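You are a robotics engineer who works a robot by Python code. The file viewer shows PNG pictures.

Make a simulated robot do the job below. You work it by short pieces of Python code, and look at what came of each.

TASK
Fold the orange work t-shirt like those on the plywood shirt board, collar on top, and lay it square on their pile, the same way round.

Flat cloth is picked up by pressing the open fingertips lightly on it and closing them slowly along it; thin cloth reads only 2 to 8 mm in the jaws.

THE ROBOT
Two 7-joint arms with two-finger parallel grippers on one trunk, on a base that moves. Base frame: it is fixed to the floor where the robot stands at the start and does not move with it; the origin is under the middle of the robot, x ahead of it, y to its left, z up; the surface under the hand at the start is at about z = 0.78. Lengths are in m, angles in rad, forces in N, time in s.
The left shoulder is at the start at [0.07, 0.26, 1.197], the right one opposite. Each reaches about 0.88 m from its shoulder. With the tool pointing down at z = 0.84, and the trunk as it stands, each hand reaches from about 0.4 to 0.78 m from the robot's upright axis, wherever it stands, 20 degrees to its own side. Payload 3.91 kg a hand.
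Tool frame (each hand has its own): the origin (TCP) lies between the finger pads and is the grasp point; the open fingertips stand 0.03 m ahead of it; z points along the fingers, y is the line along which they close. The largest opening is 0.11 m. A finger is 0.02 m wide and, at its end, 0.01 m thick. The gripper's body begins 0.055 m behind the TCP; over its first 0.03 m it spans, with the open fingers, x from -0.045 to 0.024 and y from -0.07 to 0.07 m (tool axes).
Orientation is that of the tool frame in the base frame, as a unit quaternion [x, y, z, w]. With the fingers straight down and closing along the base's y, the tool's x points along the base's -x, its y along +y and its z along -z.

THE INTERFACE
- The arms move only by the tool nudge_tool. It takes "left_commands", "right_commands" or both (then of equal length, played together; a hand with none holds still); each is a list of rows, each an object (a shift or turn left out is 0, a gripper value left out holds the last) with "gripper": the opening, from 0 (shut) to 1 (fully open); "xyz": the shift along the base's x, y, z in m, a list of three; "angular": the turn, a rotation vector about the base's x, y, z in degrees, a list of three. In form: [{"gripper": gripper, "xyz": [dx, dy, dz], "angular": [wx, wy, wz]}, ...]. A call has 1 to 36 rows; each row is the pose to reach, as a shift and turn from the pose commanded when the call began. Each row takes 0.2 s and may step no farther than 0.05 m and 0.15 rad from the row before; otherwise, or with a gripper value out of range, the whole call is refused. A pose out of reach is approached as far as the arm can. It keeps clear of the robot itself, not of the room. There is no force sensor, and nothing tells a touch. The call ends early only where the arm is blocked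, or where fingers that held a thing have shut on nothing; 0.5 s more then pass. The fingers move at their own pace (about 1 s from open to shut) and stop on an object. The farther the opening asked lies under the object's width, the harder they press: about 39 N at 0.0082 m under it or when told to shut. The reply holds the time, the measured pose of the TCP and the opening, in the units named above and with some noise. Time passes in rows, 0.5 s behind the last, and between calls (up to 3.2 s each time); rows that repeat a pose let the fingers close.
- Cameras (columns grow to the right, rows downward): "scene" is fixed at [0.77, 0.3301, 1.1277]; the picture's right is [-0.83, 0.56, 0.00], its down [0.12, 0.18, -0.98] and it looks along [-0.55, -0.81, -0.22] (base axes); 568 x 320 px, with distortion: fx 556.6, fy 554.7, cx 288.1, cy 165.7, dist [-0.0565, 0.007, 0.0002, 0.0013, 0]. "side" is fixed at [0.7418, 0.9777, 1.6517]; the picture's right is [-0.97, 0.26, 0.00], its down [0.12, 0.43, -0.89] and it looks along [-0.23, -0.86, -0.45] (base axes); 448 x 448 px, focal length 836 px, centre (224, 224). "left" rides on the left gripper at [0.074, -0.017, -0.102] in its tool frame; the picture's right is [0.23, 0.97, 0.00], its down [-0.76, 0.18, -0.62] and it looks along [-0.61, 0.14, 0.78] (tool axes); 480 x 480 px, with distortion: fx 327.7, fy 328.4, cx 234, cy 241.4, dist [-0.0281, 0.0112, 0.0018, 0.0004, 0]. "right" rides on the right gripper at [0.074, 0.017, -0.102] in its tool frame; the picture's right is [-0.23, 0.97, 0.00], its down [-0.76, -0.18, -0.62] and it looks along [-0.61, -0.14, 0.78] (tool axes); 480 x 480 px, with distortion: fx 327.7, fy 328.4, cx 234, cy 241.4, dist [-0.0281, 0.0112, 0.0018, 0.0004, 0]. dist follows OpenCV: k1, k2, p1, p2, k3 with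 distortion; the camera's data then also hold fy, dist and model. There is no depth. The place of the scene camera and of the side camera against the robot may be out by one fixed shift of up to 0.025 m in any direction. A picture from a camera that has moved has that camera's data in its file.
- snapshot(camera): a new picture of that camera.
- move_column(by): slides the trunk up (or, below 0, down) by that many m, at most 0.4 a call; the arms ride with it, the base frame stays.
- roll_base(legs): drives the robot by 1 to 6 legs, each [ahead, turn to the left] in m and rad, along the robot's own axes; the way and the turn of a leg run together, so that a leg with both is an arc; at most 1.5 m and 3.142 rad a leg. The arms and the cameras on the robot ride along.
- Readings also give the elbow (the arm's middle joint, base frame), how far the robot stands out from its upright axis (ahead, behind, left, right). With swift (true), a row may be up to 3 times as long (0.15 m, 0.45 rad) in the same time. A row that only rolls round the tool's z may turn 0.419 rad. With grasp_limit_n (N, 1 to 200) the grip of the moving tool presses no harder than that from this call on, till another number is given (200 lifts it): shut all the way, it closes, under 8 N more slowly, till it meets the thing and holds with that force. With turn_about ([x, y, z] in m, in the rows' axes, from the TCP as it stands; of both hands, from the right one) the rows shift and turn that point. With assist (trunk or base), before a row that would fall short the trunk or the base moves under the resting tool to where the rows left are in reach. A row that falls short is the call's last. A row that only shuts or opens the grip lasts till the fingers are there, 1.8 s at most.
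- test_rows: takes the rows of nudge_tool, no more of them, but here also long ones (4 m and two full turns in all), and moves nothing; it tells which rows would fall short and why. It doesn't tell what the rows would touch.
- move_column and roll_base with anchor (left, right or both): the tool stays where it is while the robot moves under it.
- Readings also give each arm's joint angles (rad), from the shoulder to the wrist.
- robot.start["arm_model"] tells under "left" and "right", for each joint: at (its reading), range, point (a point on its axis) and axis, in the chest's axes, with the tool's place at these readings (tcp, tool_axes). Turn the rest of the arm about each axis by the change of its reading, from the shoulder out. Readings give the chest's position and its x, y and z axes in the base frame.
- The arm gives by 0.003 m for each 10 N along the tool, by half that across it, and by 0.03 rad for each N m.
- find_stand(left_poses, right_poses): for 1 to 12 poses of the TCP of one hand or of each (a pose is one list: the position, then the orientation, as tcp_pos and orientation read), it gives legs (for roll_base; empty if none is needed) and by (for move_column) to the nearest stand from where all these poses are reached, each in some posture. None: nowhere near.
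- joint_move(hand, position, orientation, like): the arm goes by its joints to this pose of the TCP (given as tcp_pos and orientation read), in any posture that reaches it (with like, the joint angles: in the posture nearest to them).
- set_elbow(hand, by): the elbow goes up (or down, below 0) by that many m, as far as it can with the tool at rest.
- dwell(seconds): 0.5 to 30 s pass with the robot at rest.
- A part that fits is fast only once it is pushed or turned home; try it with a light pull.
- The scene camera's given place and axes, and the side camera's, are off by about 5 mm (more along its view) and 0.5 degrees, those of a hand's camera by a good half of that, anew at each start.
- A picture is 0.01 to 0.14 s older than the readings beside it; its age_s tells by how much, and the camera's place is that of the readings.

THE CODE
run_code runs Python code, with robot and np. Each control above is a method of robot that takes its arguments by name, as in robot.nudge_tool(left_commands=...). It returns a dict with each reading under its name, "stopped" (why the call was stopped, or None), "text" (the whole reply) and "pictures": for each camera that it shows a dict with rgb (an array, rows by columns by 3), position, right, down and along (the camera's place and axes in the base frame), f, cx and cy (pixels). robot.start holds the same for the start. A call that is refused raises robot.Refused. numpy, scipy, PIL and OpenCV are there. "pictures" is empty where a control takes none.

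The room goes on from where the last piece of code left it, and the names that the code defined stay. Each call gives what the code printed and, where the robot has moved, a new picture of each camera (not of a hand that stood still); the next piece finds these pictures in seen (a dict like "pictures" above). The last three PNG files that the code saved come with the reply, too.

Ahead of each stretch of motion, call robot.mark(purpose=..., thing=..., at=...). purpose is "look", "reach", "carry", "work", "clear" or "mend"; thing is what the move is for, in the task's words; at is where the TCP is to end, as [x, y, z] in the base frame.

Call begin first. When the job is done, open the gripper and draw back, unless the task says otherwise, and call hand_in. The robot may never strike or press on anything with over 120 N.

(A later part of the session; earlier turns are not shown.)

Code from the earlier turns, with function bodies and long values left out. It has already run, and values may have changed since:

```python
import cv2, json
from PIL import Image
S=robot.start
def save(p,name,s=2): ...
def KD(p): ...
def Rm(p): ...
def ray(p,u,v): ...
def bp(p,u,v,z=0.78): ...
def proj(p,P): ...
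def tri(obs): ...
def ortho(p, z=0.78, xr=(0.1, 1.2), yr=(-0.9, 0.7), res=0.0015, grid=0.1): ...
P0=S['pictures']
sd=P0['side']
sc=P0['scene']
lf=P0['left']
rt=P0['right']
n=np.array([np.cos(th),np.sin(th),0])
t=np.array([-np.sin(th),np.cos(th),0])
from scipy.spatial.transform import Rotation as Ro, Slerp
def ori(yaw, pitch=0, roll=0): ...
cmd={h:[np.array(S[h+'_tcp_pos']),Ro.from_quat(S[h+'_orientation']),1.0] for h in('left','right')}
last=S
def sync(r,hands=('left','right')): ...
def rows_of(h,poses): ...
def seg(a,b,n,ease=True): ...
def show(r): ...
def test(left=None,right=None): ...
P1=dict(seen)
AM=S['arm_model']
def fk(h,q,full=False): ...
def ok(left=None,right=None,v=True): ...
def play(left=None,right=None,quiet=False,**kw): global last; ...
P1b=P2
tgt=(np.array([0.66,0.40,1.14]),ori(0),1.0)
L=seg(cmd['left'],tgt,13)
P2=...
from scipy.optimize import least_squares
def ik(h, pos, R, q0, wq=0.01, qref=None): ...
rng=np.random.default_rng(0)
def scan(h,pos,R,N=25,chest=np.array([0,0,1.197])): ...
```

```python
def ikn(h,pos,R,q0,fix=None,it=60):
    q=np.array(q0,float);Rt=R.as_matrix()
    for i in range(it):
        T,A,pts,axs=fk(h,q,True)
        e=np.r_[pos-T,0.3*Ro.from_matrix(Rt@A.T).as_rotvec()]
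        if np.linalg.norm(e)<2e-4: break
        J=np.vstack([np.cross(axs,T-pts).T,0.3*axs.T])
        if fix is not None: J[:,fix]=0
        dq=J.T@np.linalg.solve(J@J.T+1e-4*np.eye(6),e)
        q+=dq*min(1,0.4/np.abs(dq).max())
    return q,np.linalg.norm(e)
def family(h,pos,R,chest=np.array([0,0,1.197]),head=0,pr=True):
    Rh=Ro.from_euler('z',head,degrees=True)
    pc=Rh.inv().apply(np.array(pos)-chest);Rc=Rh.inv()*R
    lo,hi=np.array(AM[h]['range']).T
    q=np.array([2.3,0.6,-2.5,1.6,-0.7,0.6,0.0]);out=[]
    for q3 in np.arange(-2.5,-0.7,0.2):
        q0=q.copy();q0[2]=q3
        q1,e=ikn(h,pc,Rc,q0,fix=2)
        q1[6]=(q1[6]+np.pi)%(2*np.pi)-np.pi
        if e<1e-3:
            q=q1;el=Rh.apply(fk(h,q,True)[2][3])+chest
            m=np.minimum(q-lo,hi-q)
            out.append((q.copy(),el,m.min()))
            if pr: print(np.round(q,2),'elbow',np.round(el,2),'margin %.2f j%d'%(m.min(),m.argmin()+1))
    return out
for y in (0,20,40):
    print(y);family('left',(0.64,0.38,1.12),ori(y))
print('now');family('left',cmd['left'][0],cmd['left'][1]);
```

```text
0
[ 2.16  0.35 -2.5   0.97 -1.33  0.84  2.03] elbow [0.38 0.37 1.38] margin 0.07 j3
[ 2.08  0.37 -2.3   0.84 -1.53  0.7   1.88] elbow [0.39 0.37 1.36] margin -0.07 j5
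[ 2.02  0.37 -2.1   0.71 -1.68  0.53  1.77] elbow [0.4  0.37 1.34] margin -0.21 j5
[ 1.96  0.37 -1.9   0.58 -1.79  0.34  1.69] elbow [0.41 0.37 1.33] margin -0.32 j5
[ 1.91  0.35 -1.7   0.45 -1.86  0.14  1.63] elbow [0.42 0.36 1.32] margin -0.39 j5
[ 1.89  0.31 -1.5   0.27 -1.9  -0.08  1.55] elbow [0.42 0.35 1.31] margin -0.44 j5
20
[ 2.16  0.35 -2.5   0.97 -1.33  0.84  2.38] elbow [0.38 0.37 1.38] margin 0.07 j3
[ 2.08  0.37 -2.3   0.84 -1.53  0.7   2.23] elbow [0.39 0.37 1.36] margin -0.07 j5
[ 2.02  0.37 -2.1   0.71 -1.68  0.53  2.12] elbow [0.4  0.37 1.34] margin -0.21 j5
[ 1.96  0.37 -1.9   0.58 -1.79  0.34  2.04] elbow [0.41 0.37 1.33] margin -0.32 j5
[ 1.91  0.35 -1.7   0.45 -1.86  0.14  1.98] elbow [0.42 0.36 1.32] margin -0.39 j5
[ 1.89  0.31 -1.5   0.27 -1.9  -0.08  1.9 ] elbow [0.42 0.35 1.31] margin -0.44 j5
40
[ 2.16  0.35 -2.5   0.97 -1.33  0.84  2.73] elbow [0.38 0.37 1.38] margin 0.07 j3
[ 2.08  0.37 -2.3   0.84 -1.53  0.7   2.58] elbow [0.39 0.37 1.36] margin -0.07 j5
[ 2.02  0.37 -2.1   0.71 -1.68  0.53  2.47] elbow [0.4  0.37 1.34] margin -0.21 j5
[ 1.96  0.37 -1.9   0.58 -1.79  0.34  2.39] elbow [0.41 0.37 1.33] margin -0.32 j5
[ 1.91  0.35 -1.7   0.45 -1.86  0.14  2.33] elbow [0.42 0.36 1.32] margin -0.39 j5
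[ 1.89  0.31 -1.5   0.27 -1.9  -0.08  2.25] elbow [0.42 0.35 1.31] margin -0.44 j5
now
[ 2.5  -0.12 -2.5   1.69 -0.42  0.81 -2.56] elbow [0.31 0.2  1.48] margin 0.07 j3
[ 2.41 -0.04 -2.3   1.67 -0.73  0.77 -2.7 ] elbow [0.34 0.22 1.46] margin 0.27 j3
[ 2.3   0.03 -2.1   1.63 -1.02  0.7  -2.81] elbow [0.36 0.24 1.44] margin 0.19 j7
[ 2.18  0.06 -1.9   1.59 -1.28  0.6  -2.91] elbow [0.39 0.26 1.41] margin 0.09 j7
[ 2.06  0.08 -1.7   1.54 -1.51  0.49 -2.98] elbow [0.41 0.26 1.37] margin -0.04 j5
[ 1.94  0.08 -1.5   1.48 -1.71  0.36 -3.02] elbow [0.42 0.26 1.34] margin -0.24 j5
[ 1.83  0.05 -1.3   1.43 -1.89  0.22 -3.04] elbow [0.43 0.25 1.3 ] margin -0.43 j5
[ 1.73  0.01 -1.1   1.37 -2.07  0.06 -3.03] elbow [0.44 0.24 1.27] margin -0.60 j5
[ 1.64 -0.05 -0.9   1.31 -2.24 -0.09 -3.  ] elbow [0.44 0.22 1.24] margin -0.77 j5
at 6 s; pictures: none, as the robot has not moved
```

```python
def NT(n_,t_,z=0.): return n*n_+t*t_+np.array([0,0,z])
def nt(P): P=np.asarray(P);return np.array([P@n,P@t,P[2]])
print('mat corner',tri([(lf,405.5,111),(P1['left'],305,8),(P1b,409,38)]))
print('hem corner',tri([(lf,269.5,152),(P1['left'],166.5,80),(P1b,258,40)]))
print('cab corner',tri([(lf,367,154),(P1['left'],274,68),(P1b,355,79)]))
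CAM={'left':(np.array([0.074,-0.017,-0.102]),np.array([[0.23,0.97,0],[-0.76,0.18,-0.62],[-0.61,0.14,0.78]])),}
for h in('left','right'):
    p=P0[h];R0=Ro.from_quat(S[h+'_orientation']).as_matrix()
    CAM[h]=(R0.T@(p['position']-S[h+'_tcp_pos']),Rm(p)@R0)
def vcam(h,pos,R):
    c=dict(P0[h]);M=R.as_matrix();c['position']=np.array(pos)+M@CAM[h][0];A=CAM[h][1]@M.T
    c['right'],c['down'],c['along']=A;return c
mask={}
m=np.ones((480,480),np.uint8)
cv2.fillPoly(m,[np.array([(0,205),(30,170),(85,139),(107,143),(107,190),(45,283),(388,338),(343,235),(362,200),(380,202),(425,248),(480,340),(480,480),(0,480)])],0);mask['left']=m
m=np.ones((480,480),np.uint8)
cv2.fillPoly(m,[np.array([(0,330),(45,248),(88,202),(105,200),(123,235),(82,330),(410,280),(354,190),(354,146),(378,142),(428,175),(480,230),(480,480),(0,480)])],0);mask['right']=m
def vis(h,pos,R,pts):
    uv=proj(vcam(h,pos,R),pts);u=np.round(uv).astype(int)
    ins=(u>=0).all(1)&(u<480).all(1);o=np.zeros(len(u),bool);o[ins]=mask[h][u[ins,1],u[ins,0]]>0;return o
G=np.array([NT(a,b,0.81) for a in np.linspace(0.40,0.78,9) for b in np.linspace(0.52,0.90,9)])
res=[]
for n_ in(0.36,0.41,0.46):
  for t_ in(0.35,0.42,0.5,0.58):
    for z in(1.12,1.18):
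      for yaw in(20,30,40,50,60,70):
        for pitch in(0,10,20,30):
            res.append((vis('left',NT(n_,t_,z),ori(yaw,pitch),G).mean(),n_,t_,z,yaw,pitch))
res.sort(reverse=True);c=0
for v,n_,t_,z,yaw,pitch in res[:150]:
    a={'left_commands':rows_of('left',seg(cmd['left'],(NT(n_,t_,z),ori(yaw,pitch),1.),8))}
    g='fall short' not in robot.test_rows(**a)['text']
    if g: print(round(v,2),n_,t_,z,yaw,pitch);c+=1
    if c>14: break
```

```text
mat corner (array([0.38489703, 0.1983242 , 0.78675057]), [array([ 0.5, -0.1]), array([-0.2, -0.1]), array([-0.5,  0.3])])
hem corner (array([0.47290267, 0.05183934, 0.78759324]), [array([ 0.7, -0.8]), array([-0.7,  0.7]), array([-0.1,  0.4])])
cab corner (array([0.44698178, 0.17682001, 0.78614005]), [array([-0.8, -0.5]), array([-0.2,  1.2]), array([ 1.3, -0.2])])
1.0 0.46 0.42 1.18 40 20
1.0 0.46 0.35 1.18 50 30
1.0 0.46 0.35 1.18 40 30
1.0 0.46 0.35 1.18 40 20
1.0 0.46 0.35 1.18 30 30
1.0 0.46 0.35 1.12 40 30
1.0 0.41 0.42 1.18 30 20
1.0 0.41 0.35 1.18 40 30
1.0 0.41 0.35 1.18 30 30
1.0 0.41 0.35 1.18 20 30
1.0 0.41 0.35 1.12 40 30
1.0 0.36 0.42 1.12 30 30
1.0 0.36 0.42 1.12 20 30
1.0 0.36 0.35 1.18 40 30
1.0 0.36 0.35 1.18 30 30
at 6 s; pictures: scene, side
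```

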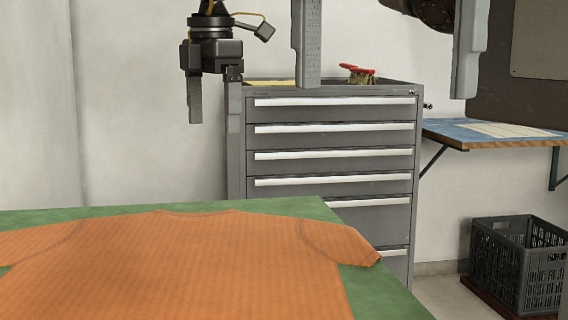

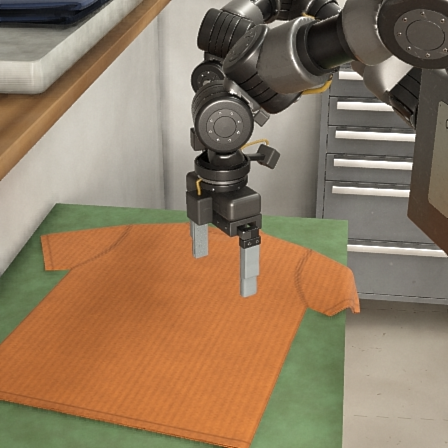

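```python
ZT=0.785
res=[]
for n_ in(0.42,0.47):
  for t_ in(0.42,0.46,0.5,0.55):
    for z in(1.08,1.13,1.18):
      for yaw in(15,25,35,45,55):
        for pitch in(10,15,20,25):
            v=vis('left',NT(n_,t_,z),ori(yaw,pitch),G).mean()
            if v>0.97: res.append((np.linalg.norm(vcam('left',NT(n_,t_,z),ori(yaw,pitch))['position']-G.mean(0)),v,n_,t_,z,yaw,pitch))
res.sort();c=[]
for d,v,n_,t_,z,yaw,pitch in res[:150]:
    a={'left_commands':rows_of('left',seg(cmd['left'],(NT(n_,t_,z),ori(yaw,pitch),1.),10))}
    if 'fall short' not in robot.test_rows(**a)['text']: print(round(d,2),round(v,2),n_,t_,z,yaw,pitch);c.append((n_,t_,z,yaw,pitch))
    if len(c)>5: break
n_,t_,z,yaw,pitch=c[0]
tgt=(NT(n_,t_,z),ori(yaw,pitch),1.)
L=seg(cmd['left'],tgt,10)
if ok(left=L):
    robot.mark(purpose='look',thing='pile on the plywood shirt board',at=tgt[0].tolist())
    r=play(left=L)
    p=robot.snapshot(camera='left')['pictures']['left'];P2=p
    save(p,'left.png',2)
    Image.fromarray(ortho(p,z=0.82,xr=(0.5,1.2),yr=(0.0,0.8),res=0.001)).save('o.png')
```

```text
0.54 0.98 0.47 0.42 1.08 45 25
0.54 0.98 0.47 0.42 1.08 35 25
0.55 0.98 0.47 0.46 1.13 45 20
0.55 0.98 0.47 0.46 1.13 35 20
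0.55 0.98 0.47 0.46 1.13 35 15
0.56 0.98 0.42 0.46 1.13 25 25
every row is in reach
stopped None
time 8.3
left_tcp_pos [0.5988, 0.1982, 1.0803]
left_orientation [-0.372, 0.902, 0.081, 0.201]
left_width 0.1099
left_joint angles [2.243, 0.138, -2.3, 1.67, -1.175, 0.251, -2.557]
left_elbow [0.379, 0.289, 1.416]
right_tcp_pos [0.3994, -0.4235, 1.0193]
right_orientation [0.001, 1.0, 0.001, 0.0]
right_width 0.1099
right_joint angles [2.368, 1.073, -2.323, 2.196, -1.344, 0.271, 2.587]
right_elbow [0.225, -0.582, 1.326]
left joints allow a turn about the tool's z of [0.524, -5.585]
trunk travel left (down, up) [-0.707, 0.233]
robot x, y, heading [-0.0003, 0.0002, -0.001]
stands out [0.66, 0.28, 0.36, 0.66]
chest position [0.0002, -0.0003, 1.1972]
short False
at 8 s; pictures: scene, left, side, left.png, o.png
```

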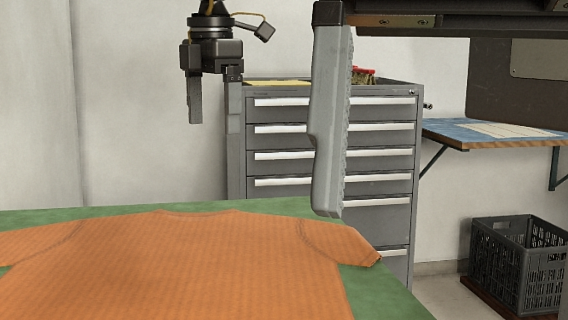

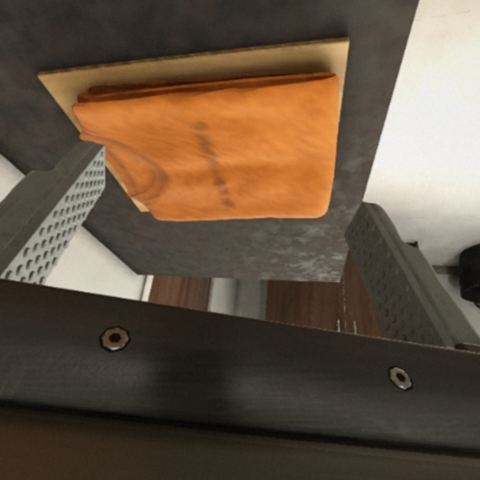

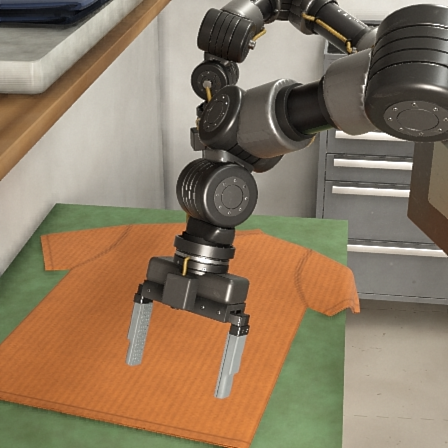

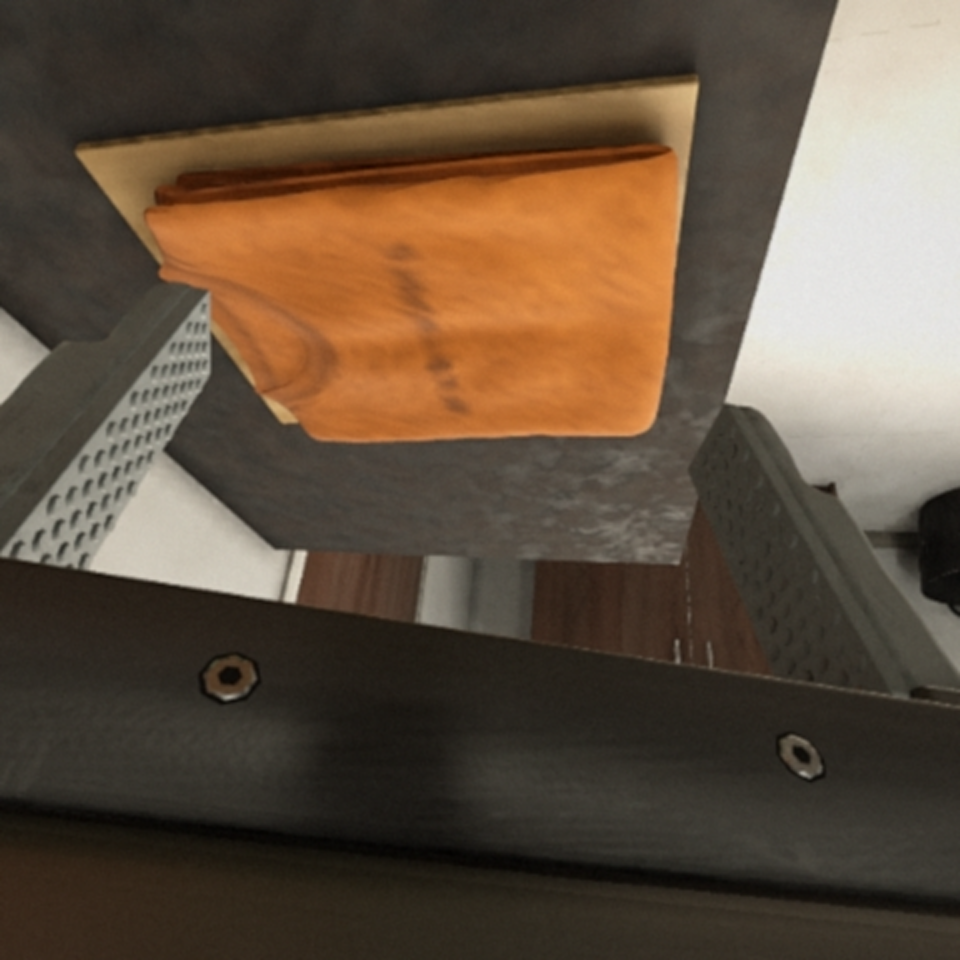

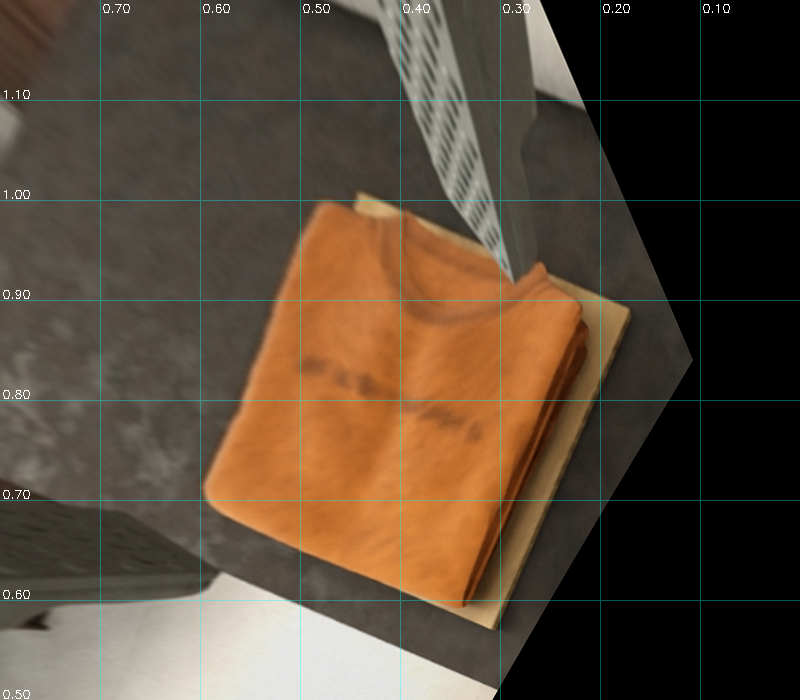

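```python
def crop(p,u0,v0,u1,v1,s=5,name=None,gain=1.0,grid=10):
    im=p['rgb'][v0:v1,u0:u1].astype(float)
    im=np.clip(255*(im/255)**(1/gain),0,255).astype(np.uint8)
    im=cv2.resize(im,None,fx=s,fy=s,interpolation=cv2.INTER_CUBIC)
    if grid:
        for u in range((u0//grid+1)*grid,u1,grid):
            x=int((u-u0+0.5)*s);cv2.line(im,(x,0),(x,6),(0,255,255),1)
            if u%(2*grid)==0: cv2.putText(im,str(u),(x-10,18),0,0.4,(0,255,255),1)
        for v in range((v0//grid+1)*grid,v1,grid):
            y=int((v-v0+0.5)*s);cv2.line(im,(0,y),(6,y),(0,255,255),1)
            if v%(2*grid)==0: cv2.putText(im,str(v),(8,y+4),0,0.4,(0,255,255),1)
    if name: Image.fromarray(im).save(name)
    return im
crop(P2,30,20,360,240,4,'a.png',1.4)
crop(P1['left'],230,170,480,350,5,'b.png',1.4)
crop(P1b,180,210,400,345,5,'c.png',1.4)
X=tri([(P2,348.5,40),(P1['left'],363,185)]);print('board near corner',X,nt(X[0]))
for uv in[(348.5,40),(38,75),(141,211)]: print(nt(bp(P2,*uv,X[0][2])))
```

```text
board near corner (array([0.57441417, 0.32423538, 0.79881548]), [array([0., 3.]), array([-1.6, -1.1])]) [0.39748375 0.52639044 0.79881548]
[0.3979336  0.52323407 0.79881548]
[0.76712492 0.52480439 0.79881548]
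[0.76719824 0.83771414 0.79881548]
at 8 s; pictures: a.png, b.png, c.png
```

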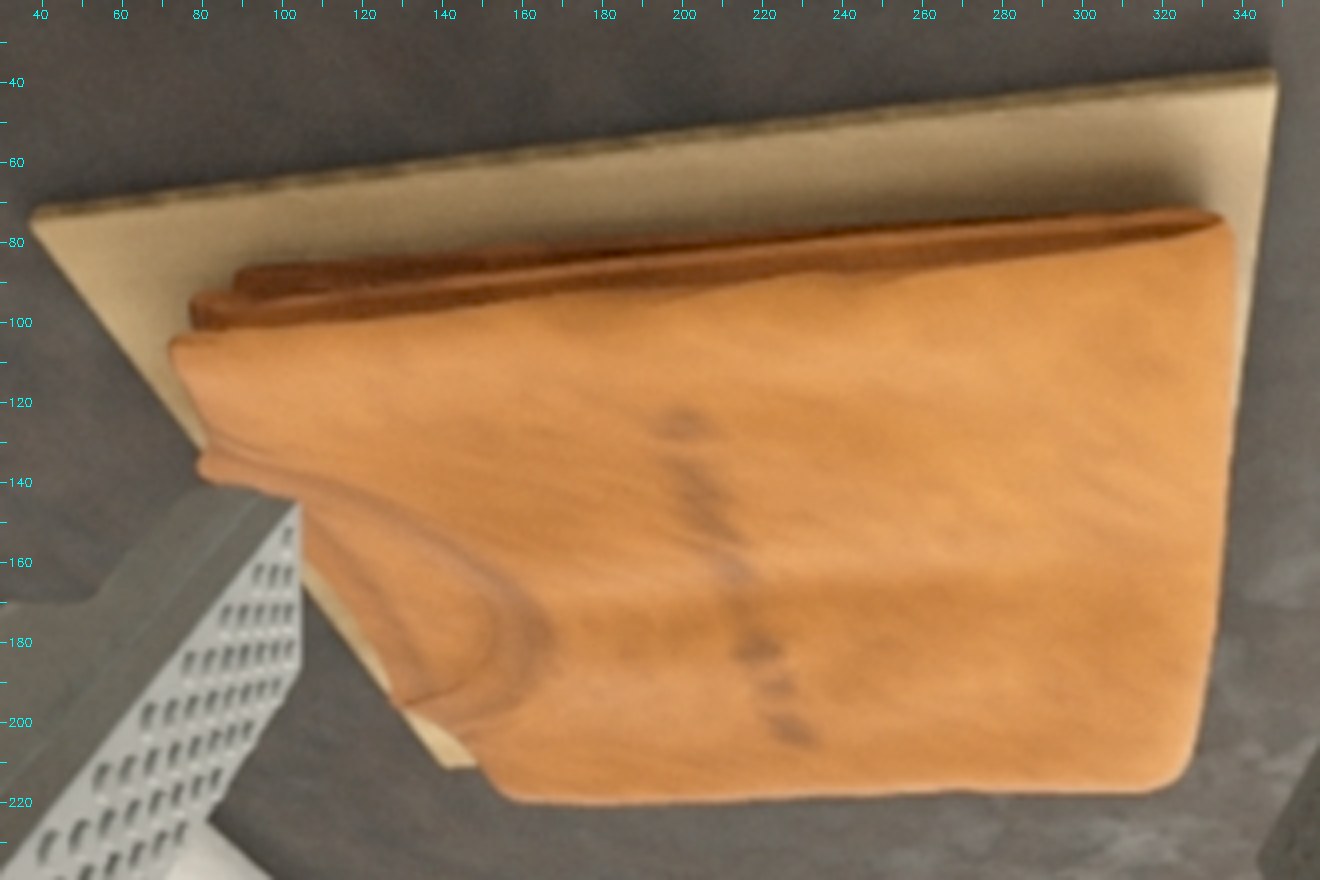

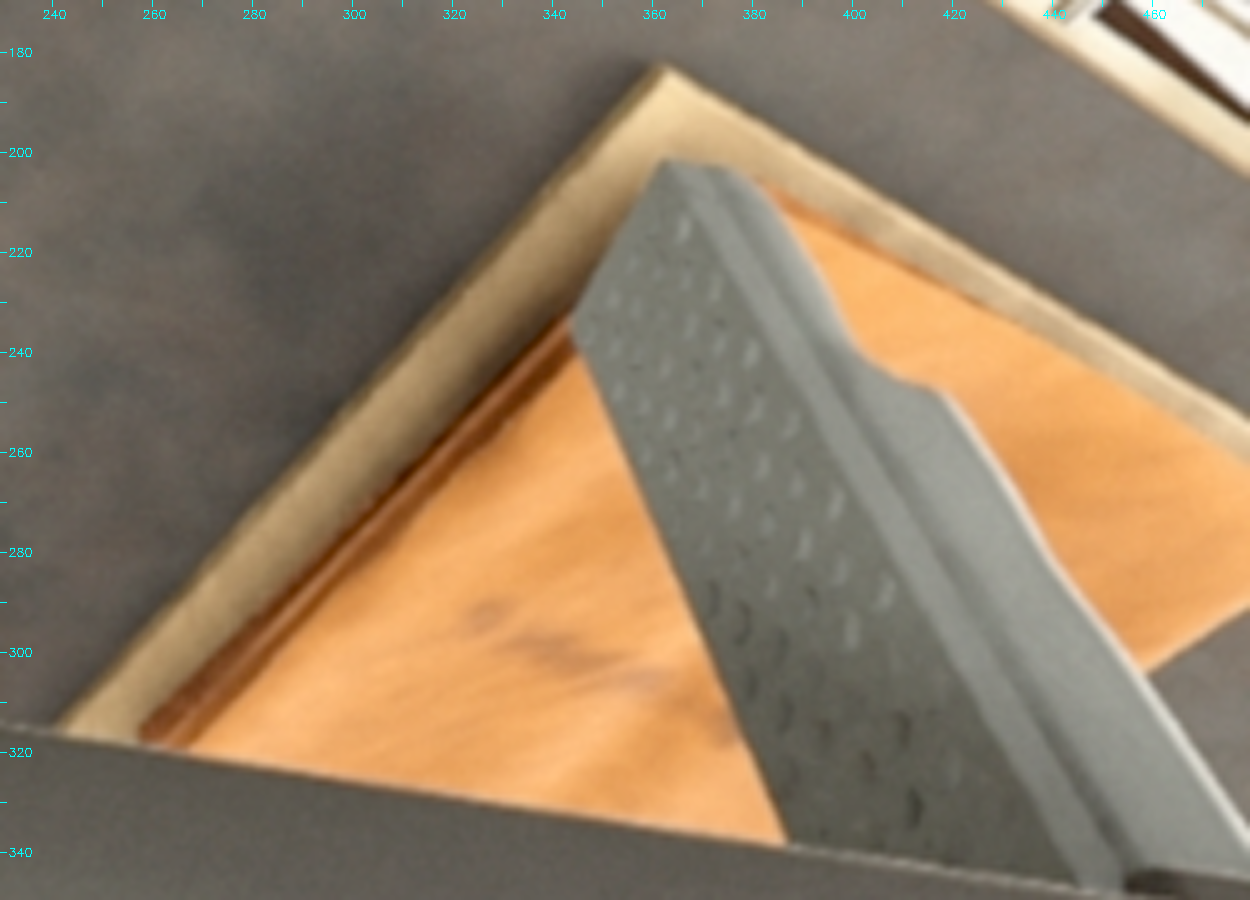

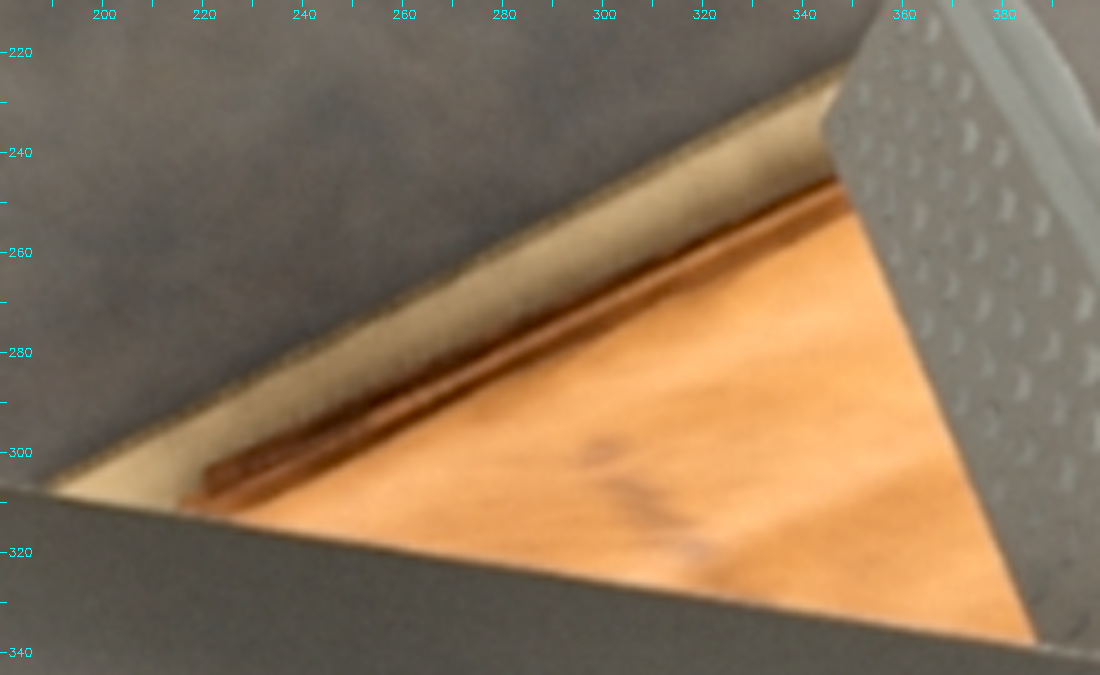

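```python
X=tri([(P2,199,125.5),(P1['left'],326.5,292.5),(P1b,299.5,299.5)]);print('print dot',X,nt(X[0]))
X=tri([(P2,88,87.5),(P1['left'],257.5,316),(P1b,220.5,304)]);print('low corner',X,nt(X[0]))
X=tri([(P2,348,40.5),(P1['left'],362.5,183)]);print('board',X,nt(X[0]))
for z in(0.82,0.83,0.84):
    print(z,[np.round(nt(bp(P2,*uv,z))[:2],3).tolist() for uv in[(337,77),(72,105),(157,220),(325,216),(79,136),(130,196),(167,178)]])
def ortho_nt(p,z,nr,tr,res=0.001,grid=0.05,nn=None,tt=None):
    nn=n if nn is None else nn;tt=t if tt is None else tt
    xs=np.arange(nr[1],nr[0],-res);ys=np.arange(tr[1],tr[0],-res)
    X,Y=np.meshgrid(xs,ys,indexing='ij')
    W=X.ravel()[:,None]*nn+Y.ravel()[:,None]*tt+np.array([0,0,z])
    uv=proj(p,W).astype(np.float32)
    im=np.ascontiguousarray(cv2.remap(p['rgb'],uv[:,0].reshape(X.shape),uv[:,1].reshape(X.shape),cv2.INTER_CUBIC))
    if grid:
        ov=im.copy()
        for x in np.arange(np.ceil(nr[0]/grid)*grid,nr[1],grid):
            r=int(round((nr[1]-x)/res));cv2.line(ov,(0,r),(im.shape[1],r),(0,255,255),1)
        for y in np.arange(np.ceil(tr[0]/grid)*grid,tr[1],grid):
            c=int(round((tr[1]-y)/res));cv2.line(ov,(c,0),(c,im.shape[0]),(0,255,255),1)
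        im=cv2.addWeighted(ov,0.25,im,0.75,0)
        for x in np.arange(np.ceil(nr[0]/grid)*grid,nr[1],grid):
            cv2.putText(im,'%.2f'%x,(2,int(round((nr[1]-x)/res))-2),0,0.38,(255,255,255),1)
        for y in np.arange(np.ceil(tr[0]/grid)*grid,tr[1],grid):
            cv2.putText(im,'%.2f'%y,(int(round((tr[1]-y)/res))+2,12),0,0.38,(255,255,255),1)
    return im
Image.fromarray(ortho_nt(P2,0.83,(0.35,0.85),(0.45,0.95),0.0006)).save('a.png')
crop(sd,30,190,380,330,4,'b.png',1.0)
crop(sc,0,190,400,320,3,'c.png',1.0)
```

```text
print dot (array([0.76336689, 0.32081827, 0.82938286]), [array([0.1, 2.1]), array([-0.8, -0.6]), array([-0.1, -0.5])]) [0.57212731 0.59860146 0.82938286]
low corner (array([0.87143744, 0.22128066, 0.80158026]), [array([0.3, 2.5]), array([-1. , -0.7]), array([ 0.2, -0.5])]) [0.71092502 0.55041253 0.80158026]
board (array([0.57541792, 0.32719936, 0.7920636 ]), [array([-0. ,  1.5]), array([-0.8, -0.6])]) [0.39722236 0.52950883 0.7920636 ]
0.82 [[0.408, 0.549], [0.732, 0.556], [0.727, 0.839], [0.401, 0.827], [0.755, 0.608], [0.747, 0.755], [0.658, 0.708]]
0.83 [[0.409, 0.542], [0.723, 0.549], [0.719, 0.823], [0.403, 0.811], [0.746, 0.599], [0.737, 0.742], [0.651, 0.696]]
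0.84 [[0.41, 0.534], [0.714, 0.541], [0.71, 0.806], [0.404, 0.795], [0.736, 0.59], [0.728, 0.728], [0.645, 0.684]]
at 8 s; pictures: a.png, b.png, c.png
```

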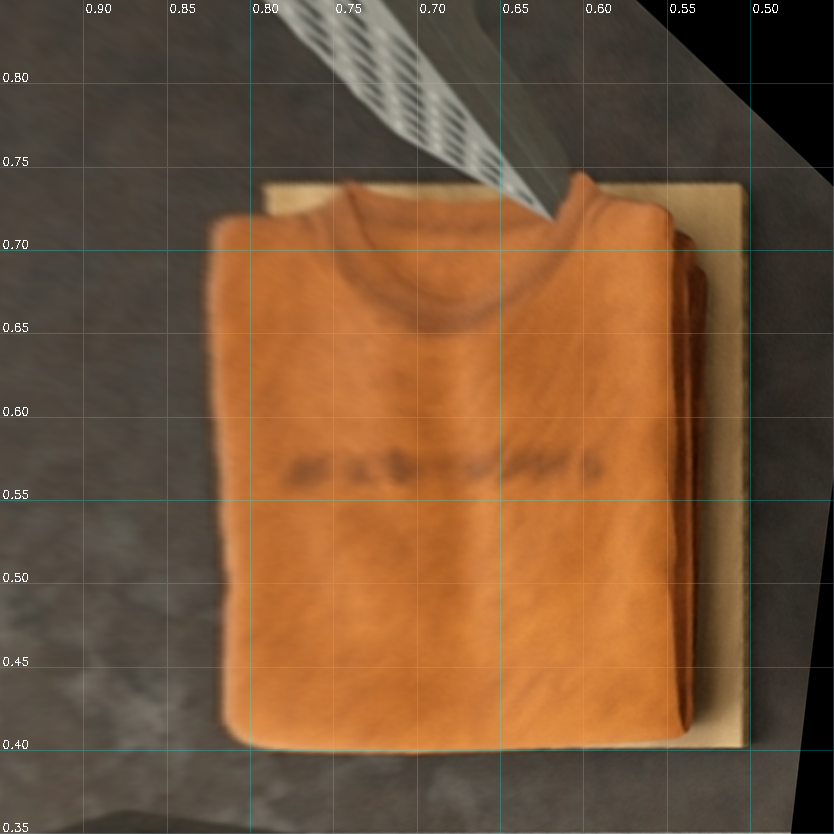

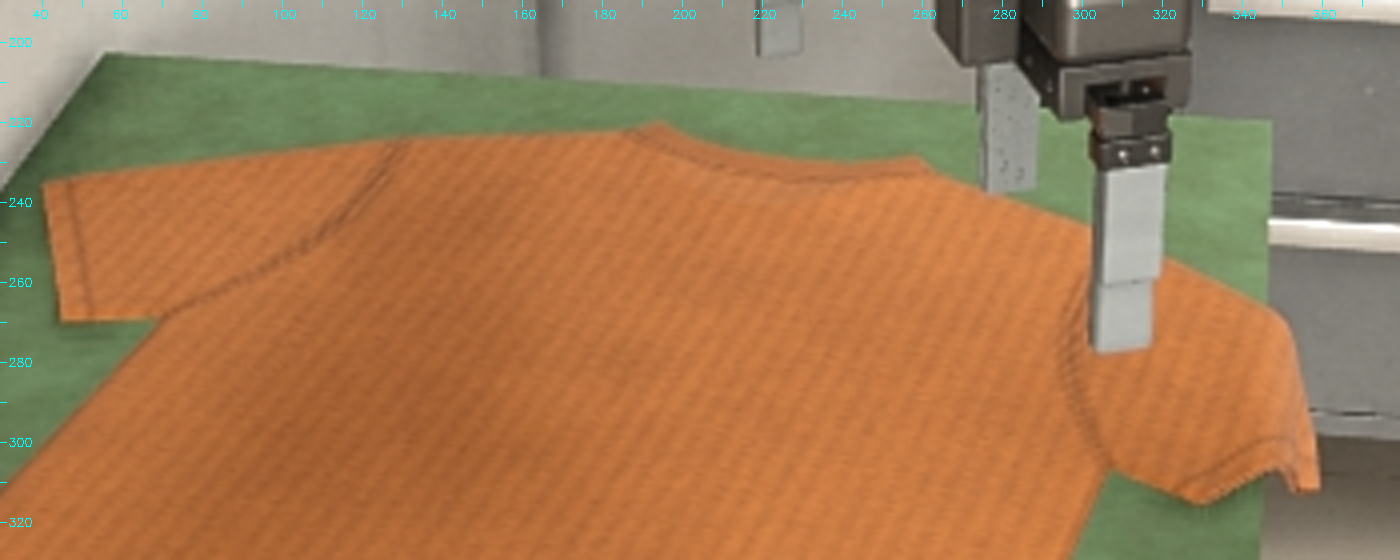

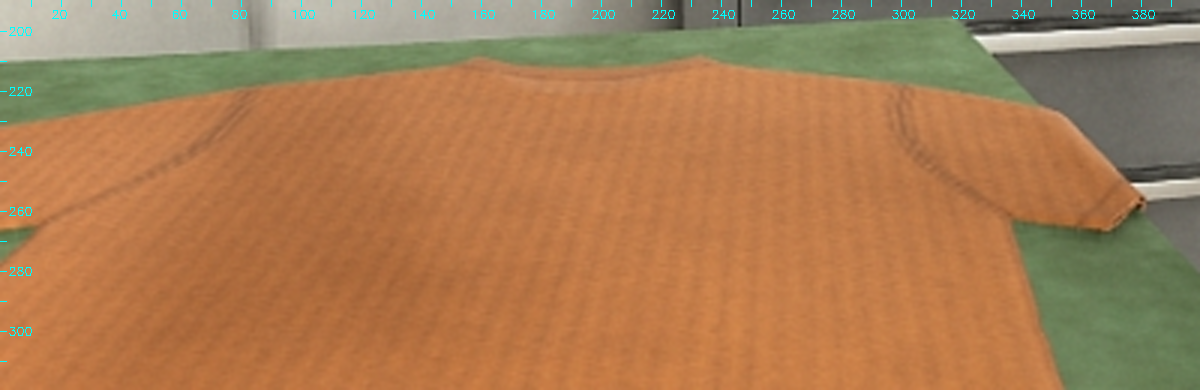

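```python
def tip(pos,q,side,off): 
    M=Ro.from_quat(q).as_matrix();return np.array(pos)+M[:,2]*0.03+M[:,1]*side*off
Ls=[(S['left_tcp_pos'],S['left_orientation']),([0.4474,0.1309,1.1049],[0.058,0.998,0,0.001]),([0.5079,0.0411,1.1142],[-0.147,0.989,0.001,0]),([0.5988,0.1982,1.0803],[-0.372,0.902,0.081,0.201])]
Rs=(S['right_tcp_pos'],S['right_orientation'])
side_obs=[(tip(*Ls[0],1,0.062),(310.3,277.3)),(tip(*Ls[0],-1,0.055),(282,237.3)),(tip(*Rs,1,0.062),(224.3,203.3)),(tip(*Rs,-1,0.055),(208.3,178.3)),
 (tip(*Ls[1],1,0.062),(300,338)),(tip(*Ls[1],-1,0.055),(278,286)),(tip(*Ls[2],1,0.062),(249,296)),(tip(*Ls[2],-1,0.055),(200,257)),(tip(*Ls[3],1,0.06),(223,398)),(tip(*Ls[3],-1,0.058),(133,365)),
 (np.array([0.4729,0.0518,0.7876]),(249,449)),(bp(rt,184,299,0.788),(69,269.5)),(bp(rt,22,243,0.788),(130.5,224.5))]
scene_obs=[(tip(*Ls[0],1,0.062),(490,111)),(tip(*Ls[0],-1,0.055),(385,98)),(tip(*Rs,1,0.062),(233,133.5)),(tip(*Rs,-1,0.055),(196,123.3)),(tip(*Ls[1],-1,0.055),(477,106)),(tip(*Ls[2],-1,0.055),(307,88)),(tip(*Ls[2],1,0.062),(463,99)),(bp(rt,184,299,0.788),(11.5,266)),(bp(rt,22,243,0.788),(83,219.5))]
shared=[((306.5,307.5),(337,263),0.788),((195,220.5),(157,208.7),0.788),((259.5,229),(234,208.7),0.788),((347.5,220),(319,195.5),0.785)]
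def adj(p,x):
    c=dict(p);c['position']=np.array(p['position'])+x[:3];A=Rm(p)@Ro.from_rotvec(x[3:]).as_matrix().T;c['right'],c['down'],c['along']=A;return c
def f(x):
    a=adj(sd,x[:6]);b=adj(sc,x[6:12]);r_=[]
    for P,uv in side_obs: r_+=list(proj(a,P)[0]-uv)
    for P,uv in scene_obs: r_+=list(proj(b,P)[0]-uv)
    for i,(ua,ub,z) in enumerate(shared):
        P=np.r_[x[12+2*i:14+2*i],z];r_+=list(proj(a,P)[0]-ua)+list(proj(b,P)[0]-ub)
    return np.r_[r_,x[:3]/0.02,x[3:6]/0.009,x[6:9]/0.02,x[9:12]/0.009]
x0=np.r_[np.zeros(12),np.concatenate([bp(sd,*s[0])[:2] for s in shared])]
sol=least_squares(f,x0,loss='soft_l1');print(np.round(sol.x,4));print(np.round(sol.fun,1))
XS,XC=sol.x[:6],sol.x[6:12]
def SD(p): return adj(p,XS)
def SC(p): return adj(p,XC)
sdc=SD(sd);scc=SC(sc)
Image.fromarray(ortho_nt(sdc,0.788,(0.2,1.02),(-0.7,0.4),0.001)).save('a.png')
Image.fromarray(ortho_nt(scc,0.788,(0.2,1.02),(-0.7,0.4),0.001)).save('b.png')
Image.fromarray(ortho_nt(rt,0.788,(0.2,1.02),(-0.7,0.4),0.001)//2+ortho_nt(lf,0.788,(0.2,1.02),(-0.7,0.4),0.001)//2).save('c.png')
```

```text
[ 0.0015 -0.0141 -0.0189 -0.0048 -0.0116  0.0023 -0.004  -0.0113 -0.009
  0.0017 -0.0055 -0.0016  0.2605 -0.293   0.3805 -0.7155  0.2511 -0.6306
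  0.0429 -0.6221]
[-0.  -0.8  0.8  0.7  0.3  1.1  0.8  1.4 -0.7 -1.1  1.2  0.4 -0.6 -1.
  1.3  0.4 -2.6 -0.2 -0.1  0.9  1.1  0.8  0.5 -0.6 -0.6 -1.2 -1.1 -0.1
  0.7  0.3 -1.7  1.6 -0.2  1.9  1.6 -0.8  0.5  1.  -0.8 -0.4 -0.7 -0.8
 -0.5 -1.1 -0.1 -0.2  0.1  0.1 -1.2 -0.5  0.9  0.3 -0.7 -0.1  0.6 -0.2
 -0.3  0.2  0.3 -0.6  0.1 -0.7 -0.9 -0.5 -1.3  0.3 -0.2 -0.6 -0.5  0.2
 -0.6 -0.2]
at 8 s; pictures: a.png, b.png, c.png
```

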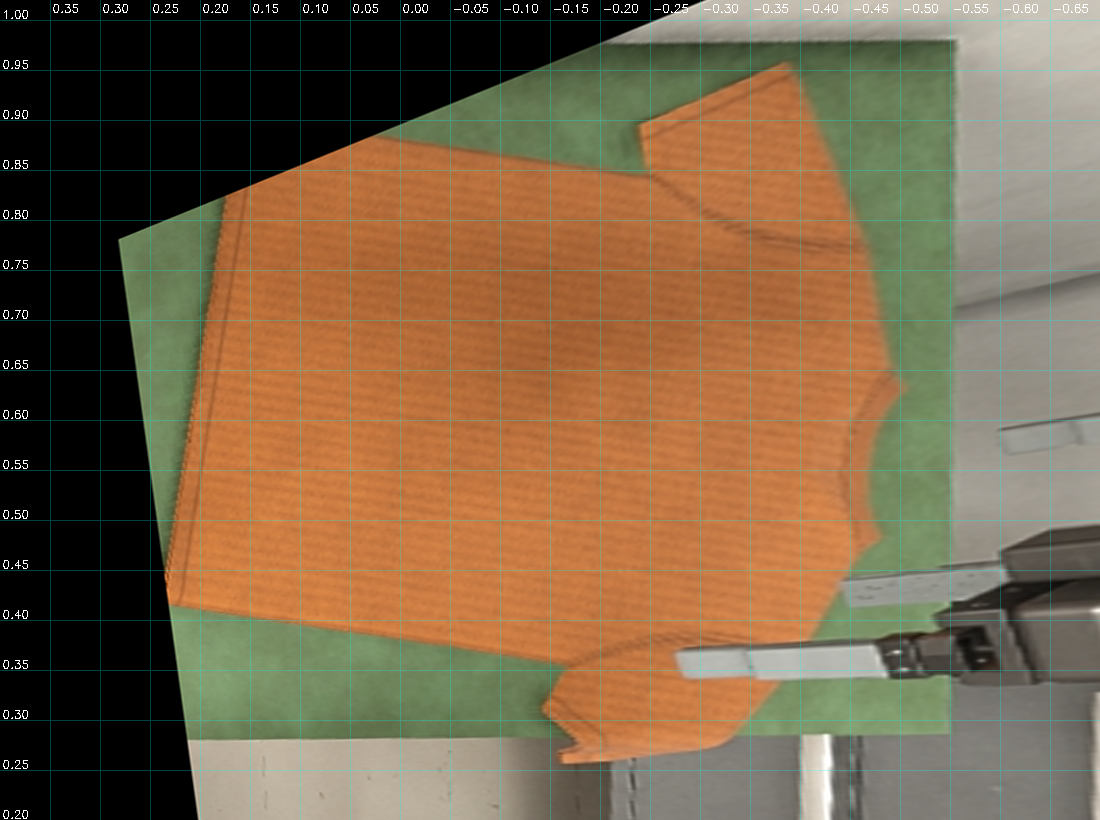

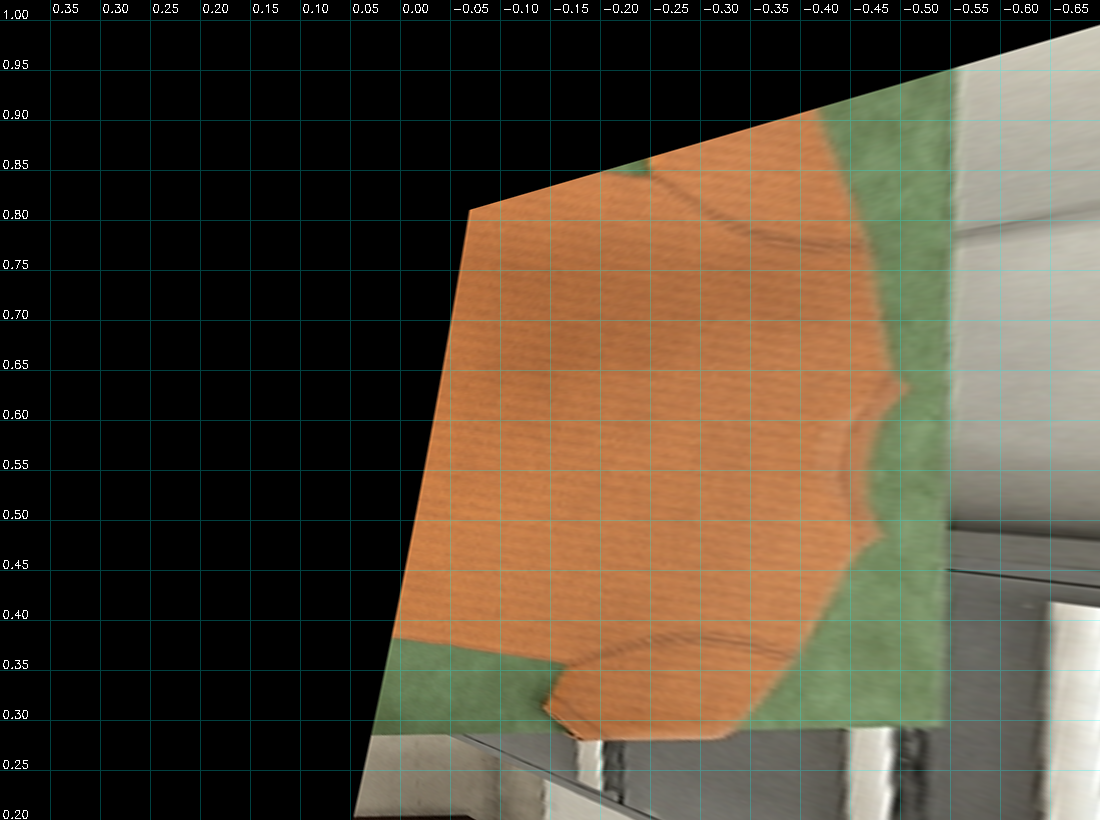

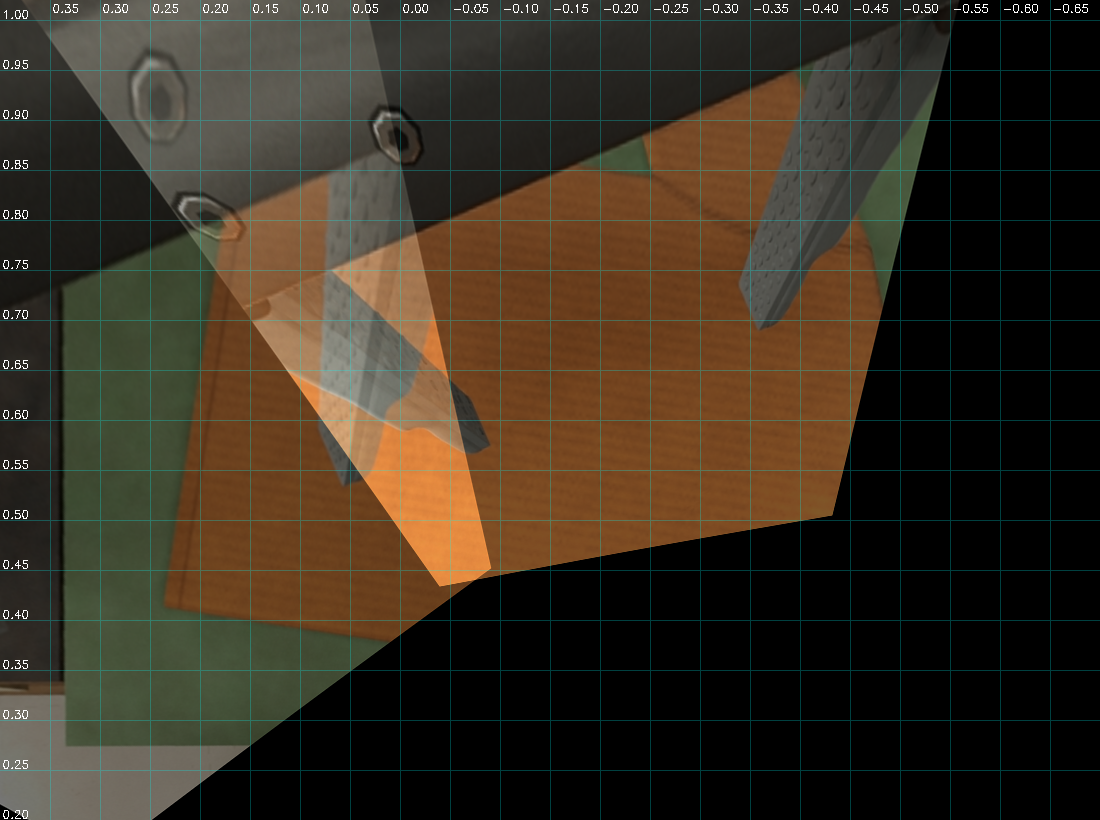

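```python
print('chest corner',tri([(scc,466,116),(sdc,408,216)]))
HA=-32.1
ea=np.array([np.cos(np.radians(HA)),np.sin(np.radians(HA)),0]);el=np.array([-ea[1],ea[0],0])
H0=NT(0.658,0.199)
def SH(a,s,z=0.): return H0+ea*a-el*s+np.array([0,0,z])
def sh(P): d=np.asarray(P)-H0;return np.array([d@ea,-d@el,P[2]])
def ortho_sh(p,z=0.789,ar=(-0.42,0.42),sr=(-0.1,0.8),res=0.001,grid=0.05):
    xs=np.arange(ar[1],ar[0],-res);ys=np.arange(sr[0],sr[1],res)
    X,Y=np.meshgrid(xs,ys,indexing='ij')
    W=H0+X.ravel()[:,None]*ea-Y.ravel()[:,None]*el+np.array([0,0,z])
    uv=proj(p,W).astype(np.float32)
    im=np.ascontiguousarray(cv2.remap(p['rgb'],uv[:,0].reshape(X.shape),uv[:,1].reshape(X.shape),cv2.INTER_CUBIC))
    ov=im.copy()
    A=np.arange(np.ceil(ar[0]/grid)*grid,ar[1],grid);B=np.arange(np.ceil(sr[0]/grid)*grid,sr[1],grid)
    for x in A: r=int(round((ar[1]-x)/res));cv2.line(ov,(0,r),(im.shape[1],r),(0,255,255),1)
    for y in B: c=int(round((y-sr[0])/res));cv2.line(ov,(c,0),(c,im.shape[0]),(0,255,255),1)
    im=cv2.addWeighted(ov,0.22,im,0.78,0)
    for x in A: cv2.putText(im,'%.2f'%x,(2,int(round((ar[1]-x)/res))-2),0,0.38,(255,255,255),1)
    for y in B: cv2.putText(im,'%.2f'%y,(int(round((y-sr[0])/res))+2,12),0,0.38,(255,255,255),1)
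    return im
Image.fromarray(ortho_sh(sdc)).save('a.png')
def tool(yaw,lean_dir=0,lean=0):
    # yaw of the hand (0: camera behind); fingers lean by 'lean' deg toward heading lean_dir
    ax=np.array([np.sin(np.radians(lean_dir)),-np.cos(np.radians(lean_dir)),0])
    return Ro.from_rotvec(ax*np.radians(lean))*ori(yaw)
print(tool(180,0,30).as_matrix()[:,2])
def tcp_of(tipP,R): return np.array(tipP)-0.03*R.as_matrix()[:,2]
def best(h,tipP,R,stand):
    x,y,hd,zc=stand
    o=family(h,tcp_of(tipP,R),R,np.array([x,y,zc]),hd,pr=False)
    o=[k for k in o if k[2]>0.02]
    if not o: return None
    return max(o,key=lambda k:k[2]),len(o)
for stand in[(0,0,0,1.197),(0,0,0,1.33),(0,0,-28,1.197),(0,0,-28,1.3)]:
    print(stand)
    for h,a,s,lean in[('left',-0.235,0.03,0),('right',-0.29,0.5,0),('left',-0.035,0.03,0),('right',0.02,0.5,0)]:
        b=best(h,SH(a,s,ZT),tool(HA+180,HA,lean),stand)
        print('  ',h,a,s,lean,None if b is None else (np.round(b[0][0],2),np.round(b[0][1],2),round(b[0][2],2),b[1]))
```

```text
chest corner (array([ 0.13066411, -0.17531819,  1.01628377]), [array([-0.1, -0.1]), array([0. , 0.1])])
[ 0.5        0.        -0.8660254]
(0, 0, 0, 1.197)
   left -0.235 0.03 0 (array([ 1.62, -0.03, -2.1 ,  1.62, -1.04,  0.02, -0.49]), array([0.45, 0.22, 1.2 ]), np.float64(0.37), 5)
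   right -0.29 0.5 0 None
   left -0.035 0.03 0 None
   right 0.02 0.5 0 (array([ 1.62,  1.17, -2.1 ,  1.71, -1.09, -0.04, -0.49]), array([ 0.24, -0.6 ,  1.19]), np.float64(0.37), 7)
(0, 0, 0, 1.33)
   left -0.235 0.03 0 (array([ 1.29, -0.06, -2.1 ,  1.28, -1.01, -0.13, -0.75]), array([0.43, 0.21, 1.21]), np.float64(0.34), 6)
   right -0.29 0.5 0 (array([ 0.01,  1.07, -0.9 ,  2.26, -1.2 , -0.94, -0.26]), array([ 0.09, -0.58,  1.13]), np.float64(0.25), 9)
   left -0.035 0.03 0 None
   right 0.02 0.5 0 (array([ 1.16,  1.04, -1.9 ,  1.41, -0.87, -0.1 , -0.64]), array([ 0.27, -0.57,  1.23]), np.float64(0.6), 9)
(0, 0, -28, 1.197)
   left -0.235 0.03 0 (array([ 1.59,  0.58, -2.1 ,  2.13, -1.11, -0.25, -0.16]), array([0.56, 0.21, 1.19]), np.float64(0.35), 5)
   right -0.29 0.5 0 (array([ 1.63,  0.46, -2.3 ,  2.41, -1.02, -0.46,  0.3 ]), array([ 0.18, -0.56,  1.2 ]), np.float64(0.1), 4)
   left -0.035 0.03 0 (array([ 1.58,  0.32, -2.1 ,  1.26, -1.07,  0.17, -0.67]), array([0.55, 0.11, 1.19]), np.float64(0.4), 5)
   right 0.02 0.5 0 (array([ 1.57,  0.33, -2.1 ,  1.13, -1.08,  0.22, -0.65]), array([ 0.22, -0.52,  1.18]), np.float64(0.38), 6)
(0, 0, -28, 1.3)
   left -0.235 0.03 0 (array([ 1.33,  0.55, -2.1 ,  1.89, -0.99, -0.39, -0.37]), array([0.55, 0.2 , 1.21]), np.float64(0.47), 6)
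   right -0.29 0.5 0 (array([ 1.23,  0.56, -2.1 ,  2.13, -1.09, -0.61, -0.  ]), array([ 0.13, -0.57,  1.18]), np.float64(0.38), 5)
   left -0.035 0.03 0 (array([ 1.36,  0.25, -2.1 ,  0.99, -0.97,  0.13, -0.81]), array([0.53, 0.09, 1.21]), np.float64(0.47), 9)
   right 0.02 0.5 0 (array([ 1.34,  0.24, -2.1 ,  0.83, -0.98,  0.2 , -0.79]), array([ 0.23, -0.49,  1.2 ]), np.float64(0.47), 9)
at 8 s; pictures: a.png
```

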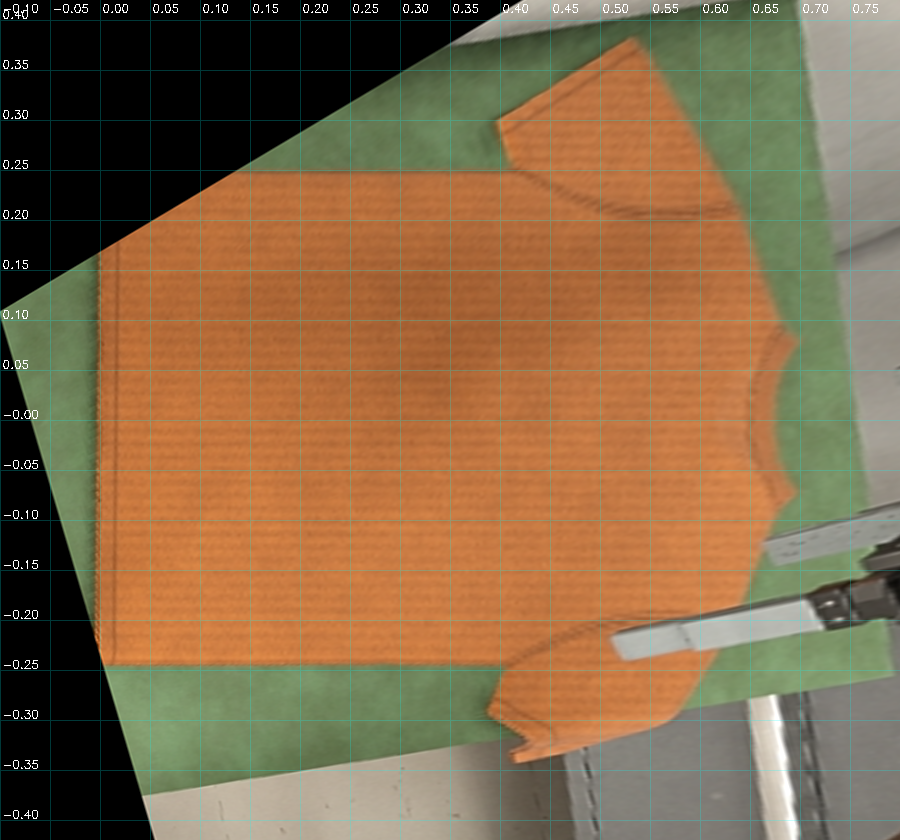

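```python
def stand_at(fwd,hd,zc,tt=0): 
    P=NT(fwd,tt);return (P[0],P[1],hd,zc)
for fwd in(0,0.06,0.12):
  for zc in(1.05,1.12,1.197):
    st=stand_at(fwd,-28,zc);o=[]
    for h,a,s in[('left',0.235,0.03),('right',0.325,0.49)]:
        g=[]
        for lean in(0,15,25,35,45,55):
            b=best(h,SH(a,s,ZT),tool(HA+180,HA,lean),st)
            if b is not None and b[0][0][3]>0.35: g.append(lean)
        o.append(g)
    print(fwd,zc,o)
```

```text
0 1.05 [[45, 55], []]
0 1.12 [[45, 55], []]
0 1.197 [[55], []]
0.06 1.05 [[25, 35, 45, 55], [45, 55]]
0.06 1.12 [[25, 35, 45, 55], [45, 55]]
0.06 1.197 [[35, 45, 55], [55]]
0.12 1.05 [[15, 25, 35, 45, 55], [25, 35, 45, 55]]
0.12 1.12 [[15, 25, 35, 45, 55], [25, 35, 45, 55]]
0.12 1.197 [[15, 25, 35, 45, 55], [35, 45, 55]]
at 8 s; pictures: none, as the robot has not moved
```

```python
Rb=Ro.from_euler('z',28,degrees=True)
tl=(Rb.apply(SH(-0.228,0.03,0.92)),Rb*tool(HA+180),0.45)
tr=(np.array([0.21,-0.48,0.97]),ori(65),1.0)
L=seg(cmd['left'],tl,22);Rr=seg(cmd['right'],tr,22)
if ok(left=L,right=Rr):
    robot.mark(purpose='reach',thing='near side of the orange t-shirt',at=SH(-0.228,0.03,0.92).tolist())
    r=play(left=L,right=Rr,quiet=True)
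    if not r['short']:
        r=robot.roll_base(legs=[[0,np.radians(-28)]]);last=r;show(r);sync(r)
        pr=robot.snapshot(camera='right')['pictures']['right'];pl=robot.snapshot(camera='left')['pictures']['left']
        save(pr,'a.png',2)
```

```text
right hand would fall short: row 12, 13, 14, 15, 16, 17, 18, 19, 20, 21, 22 (row 12: joint 3, 4, 5 at its end (1 is at the shoulder); short by 0.01 m and 0.052 rad; the last pose is in reach with the trunk moved by 0.1 m; with assist the robot looks for a place from which the rows are in reach)
at 8 s; pictures: scene, side
```

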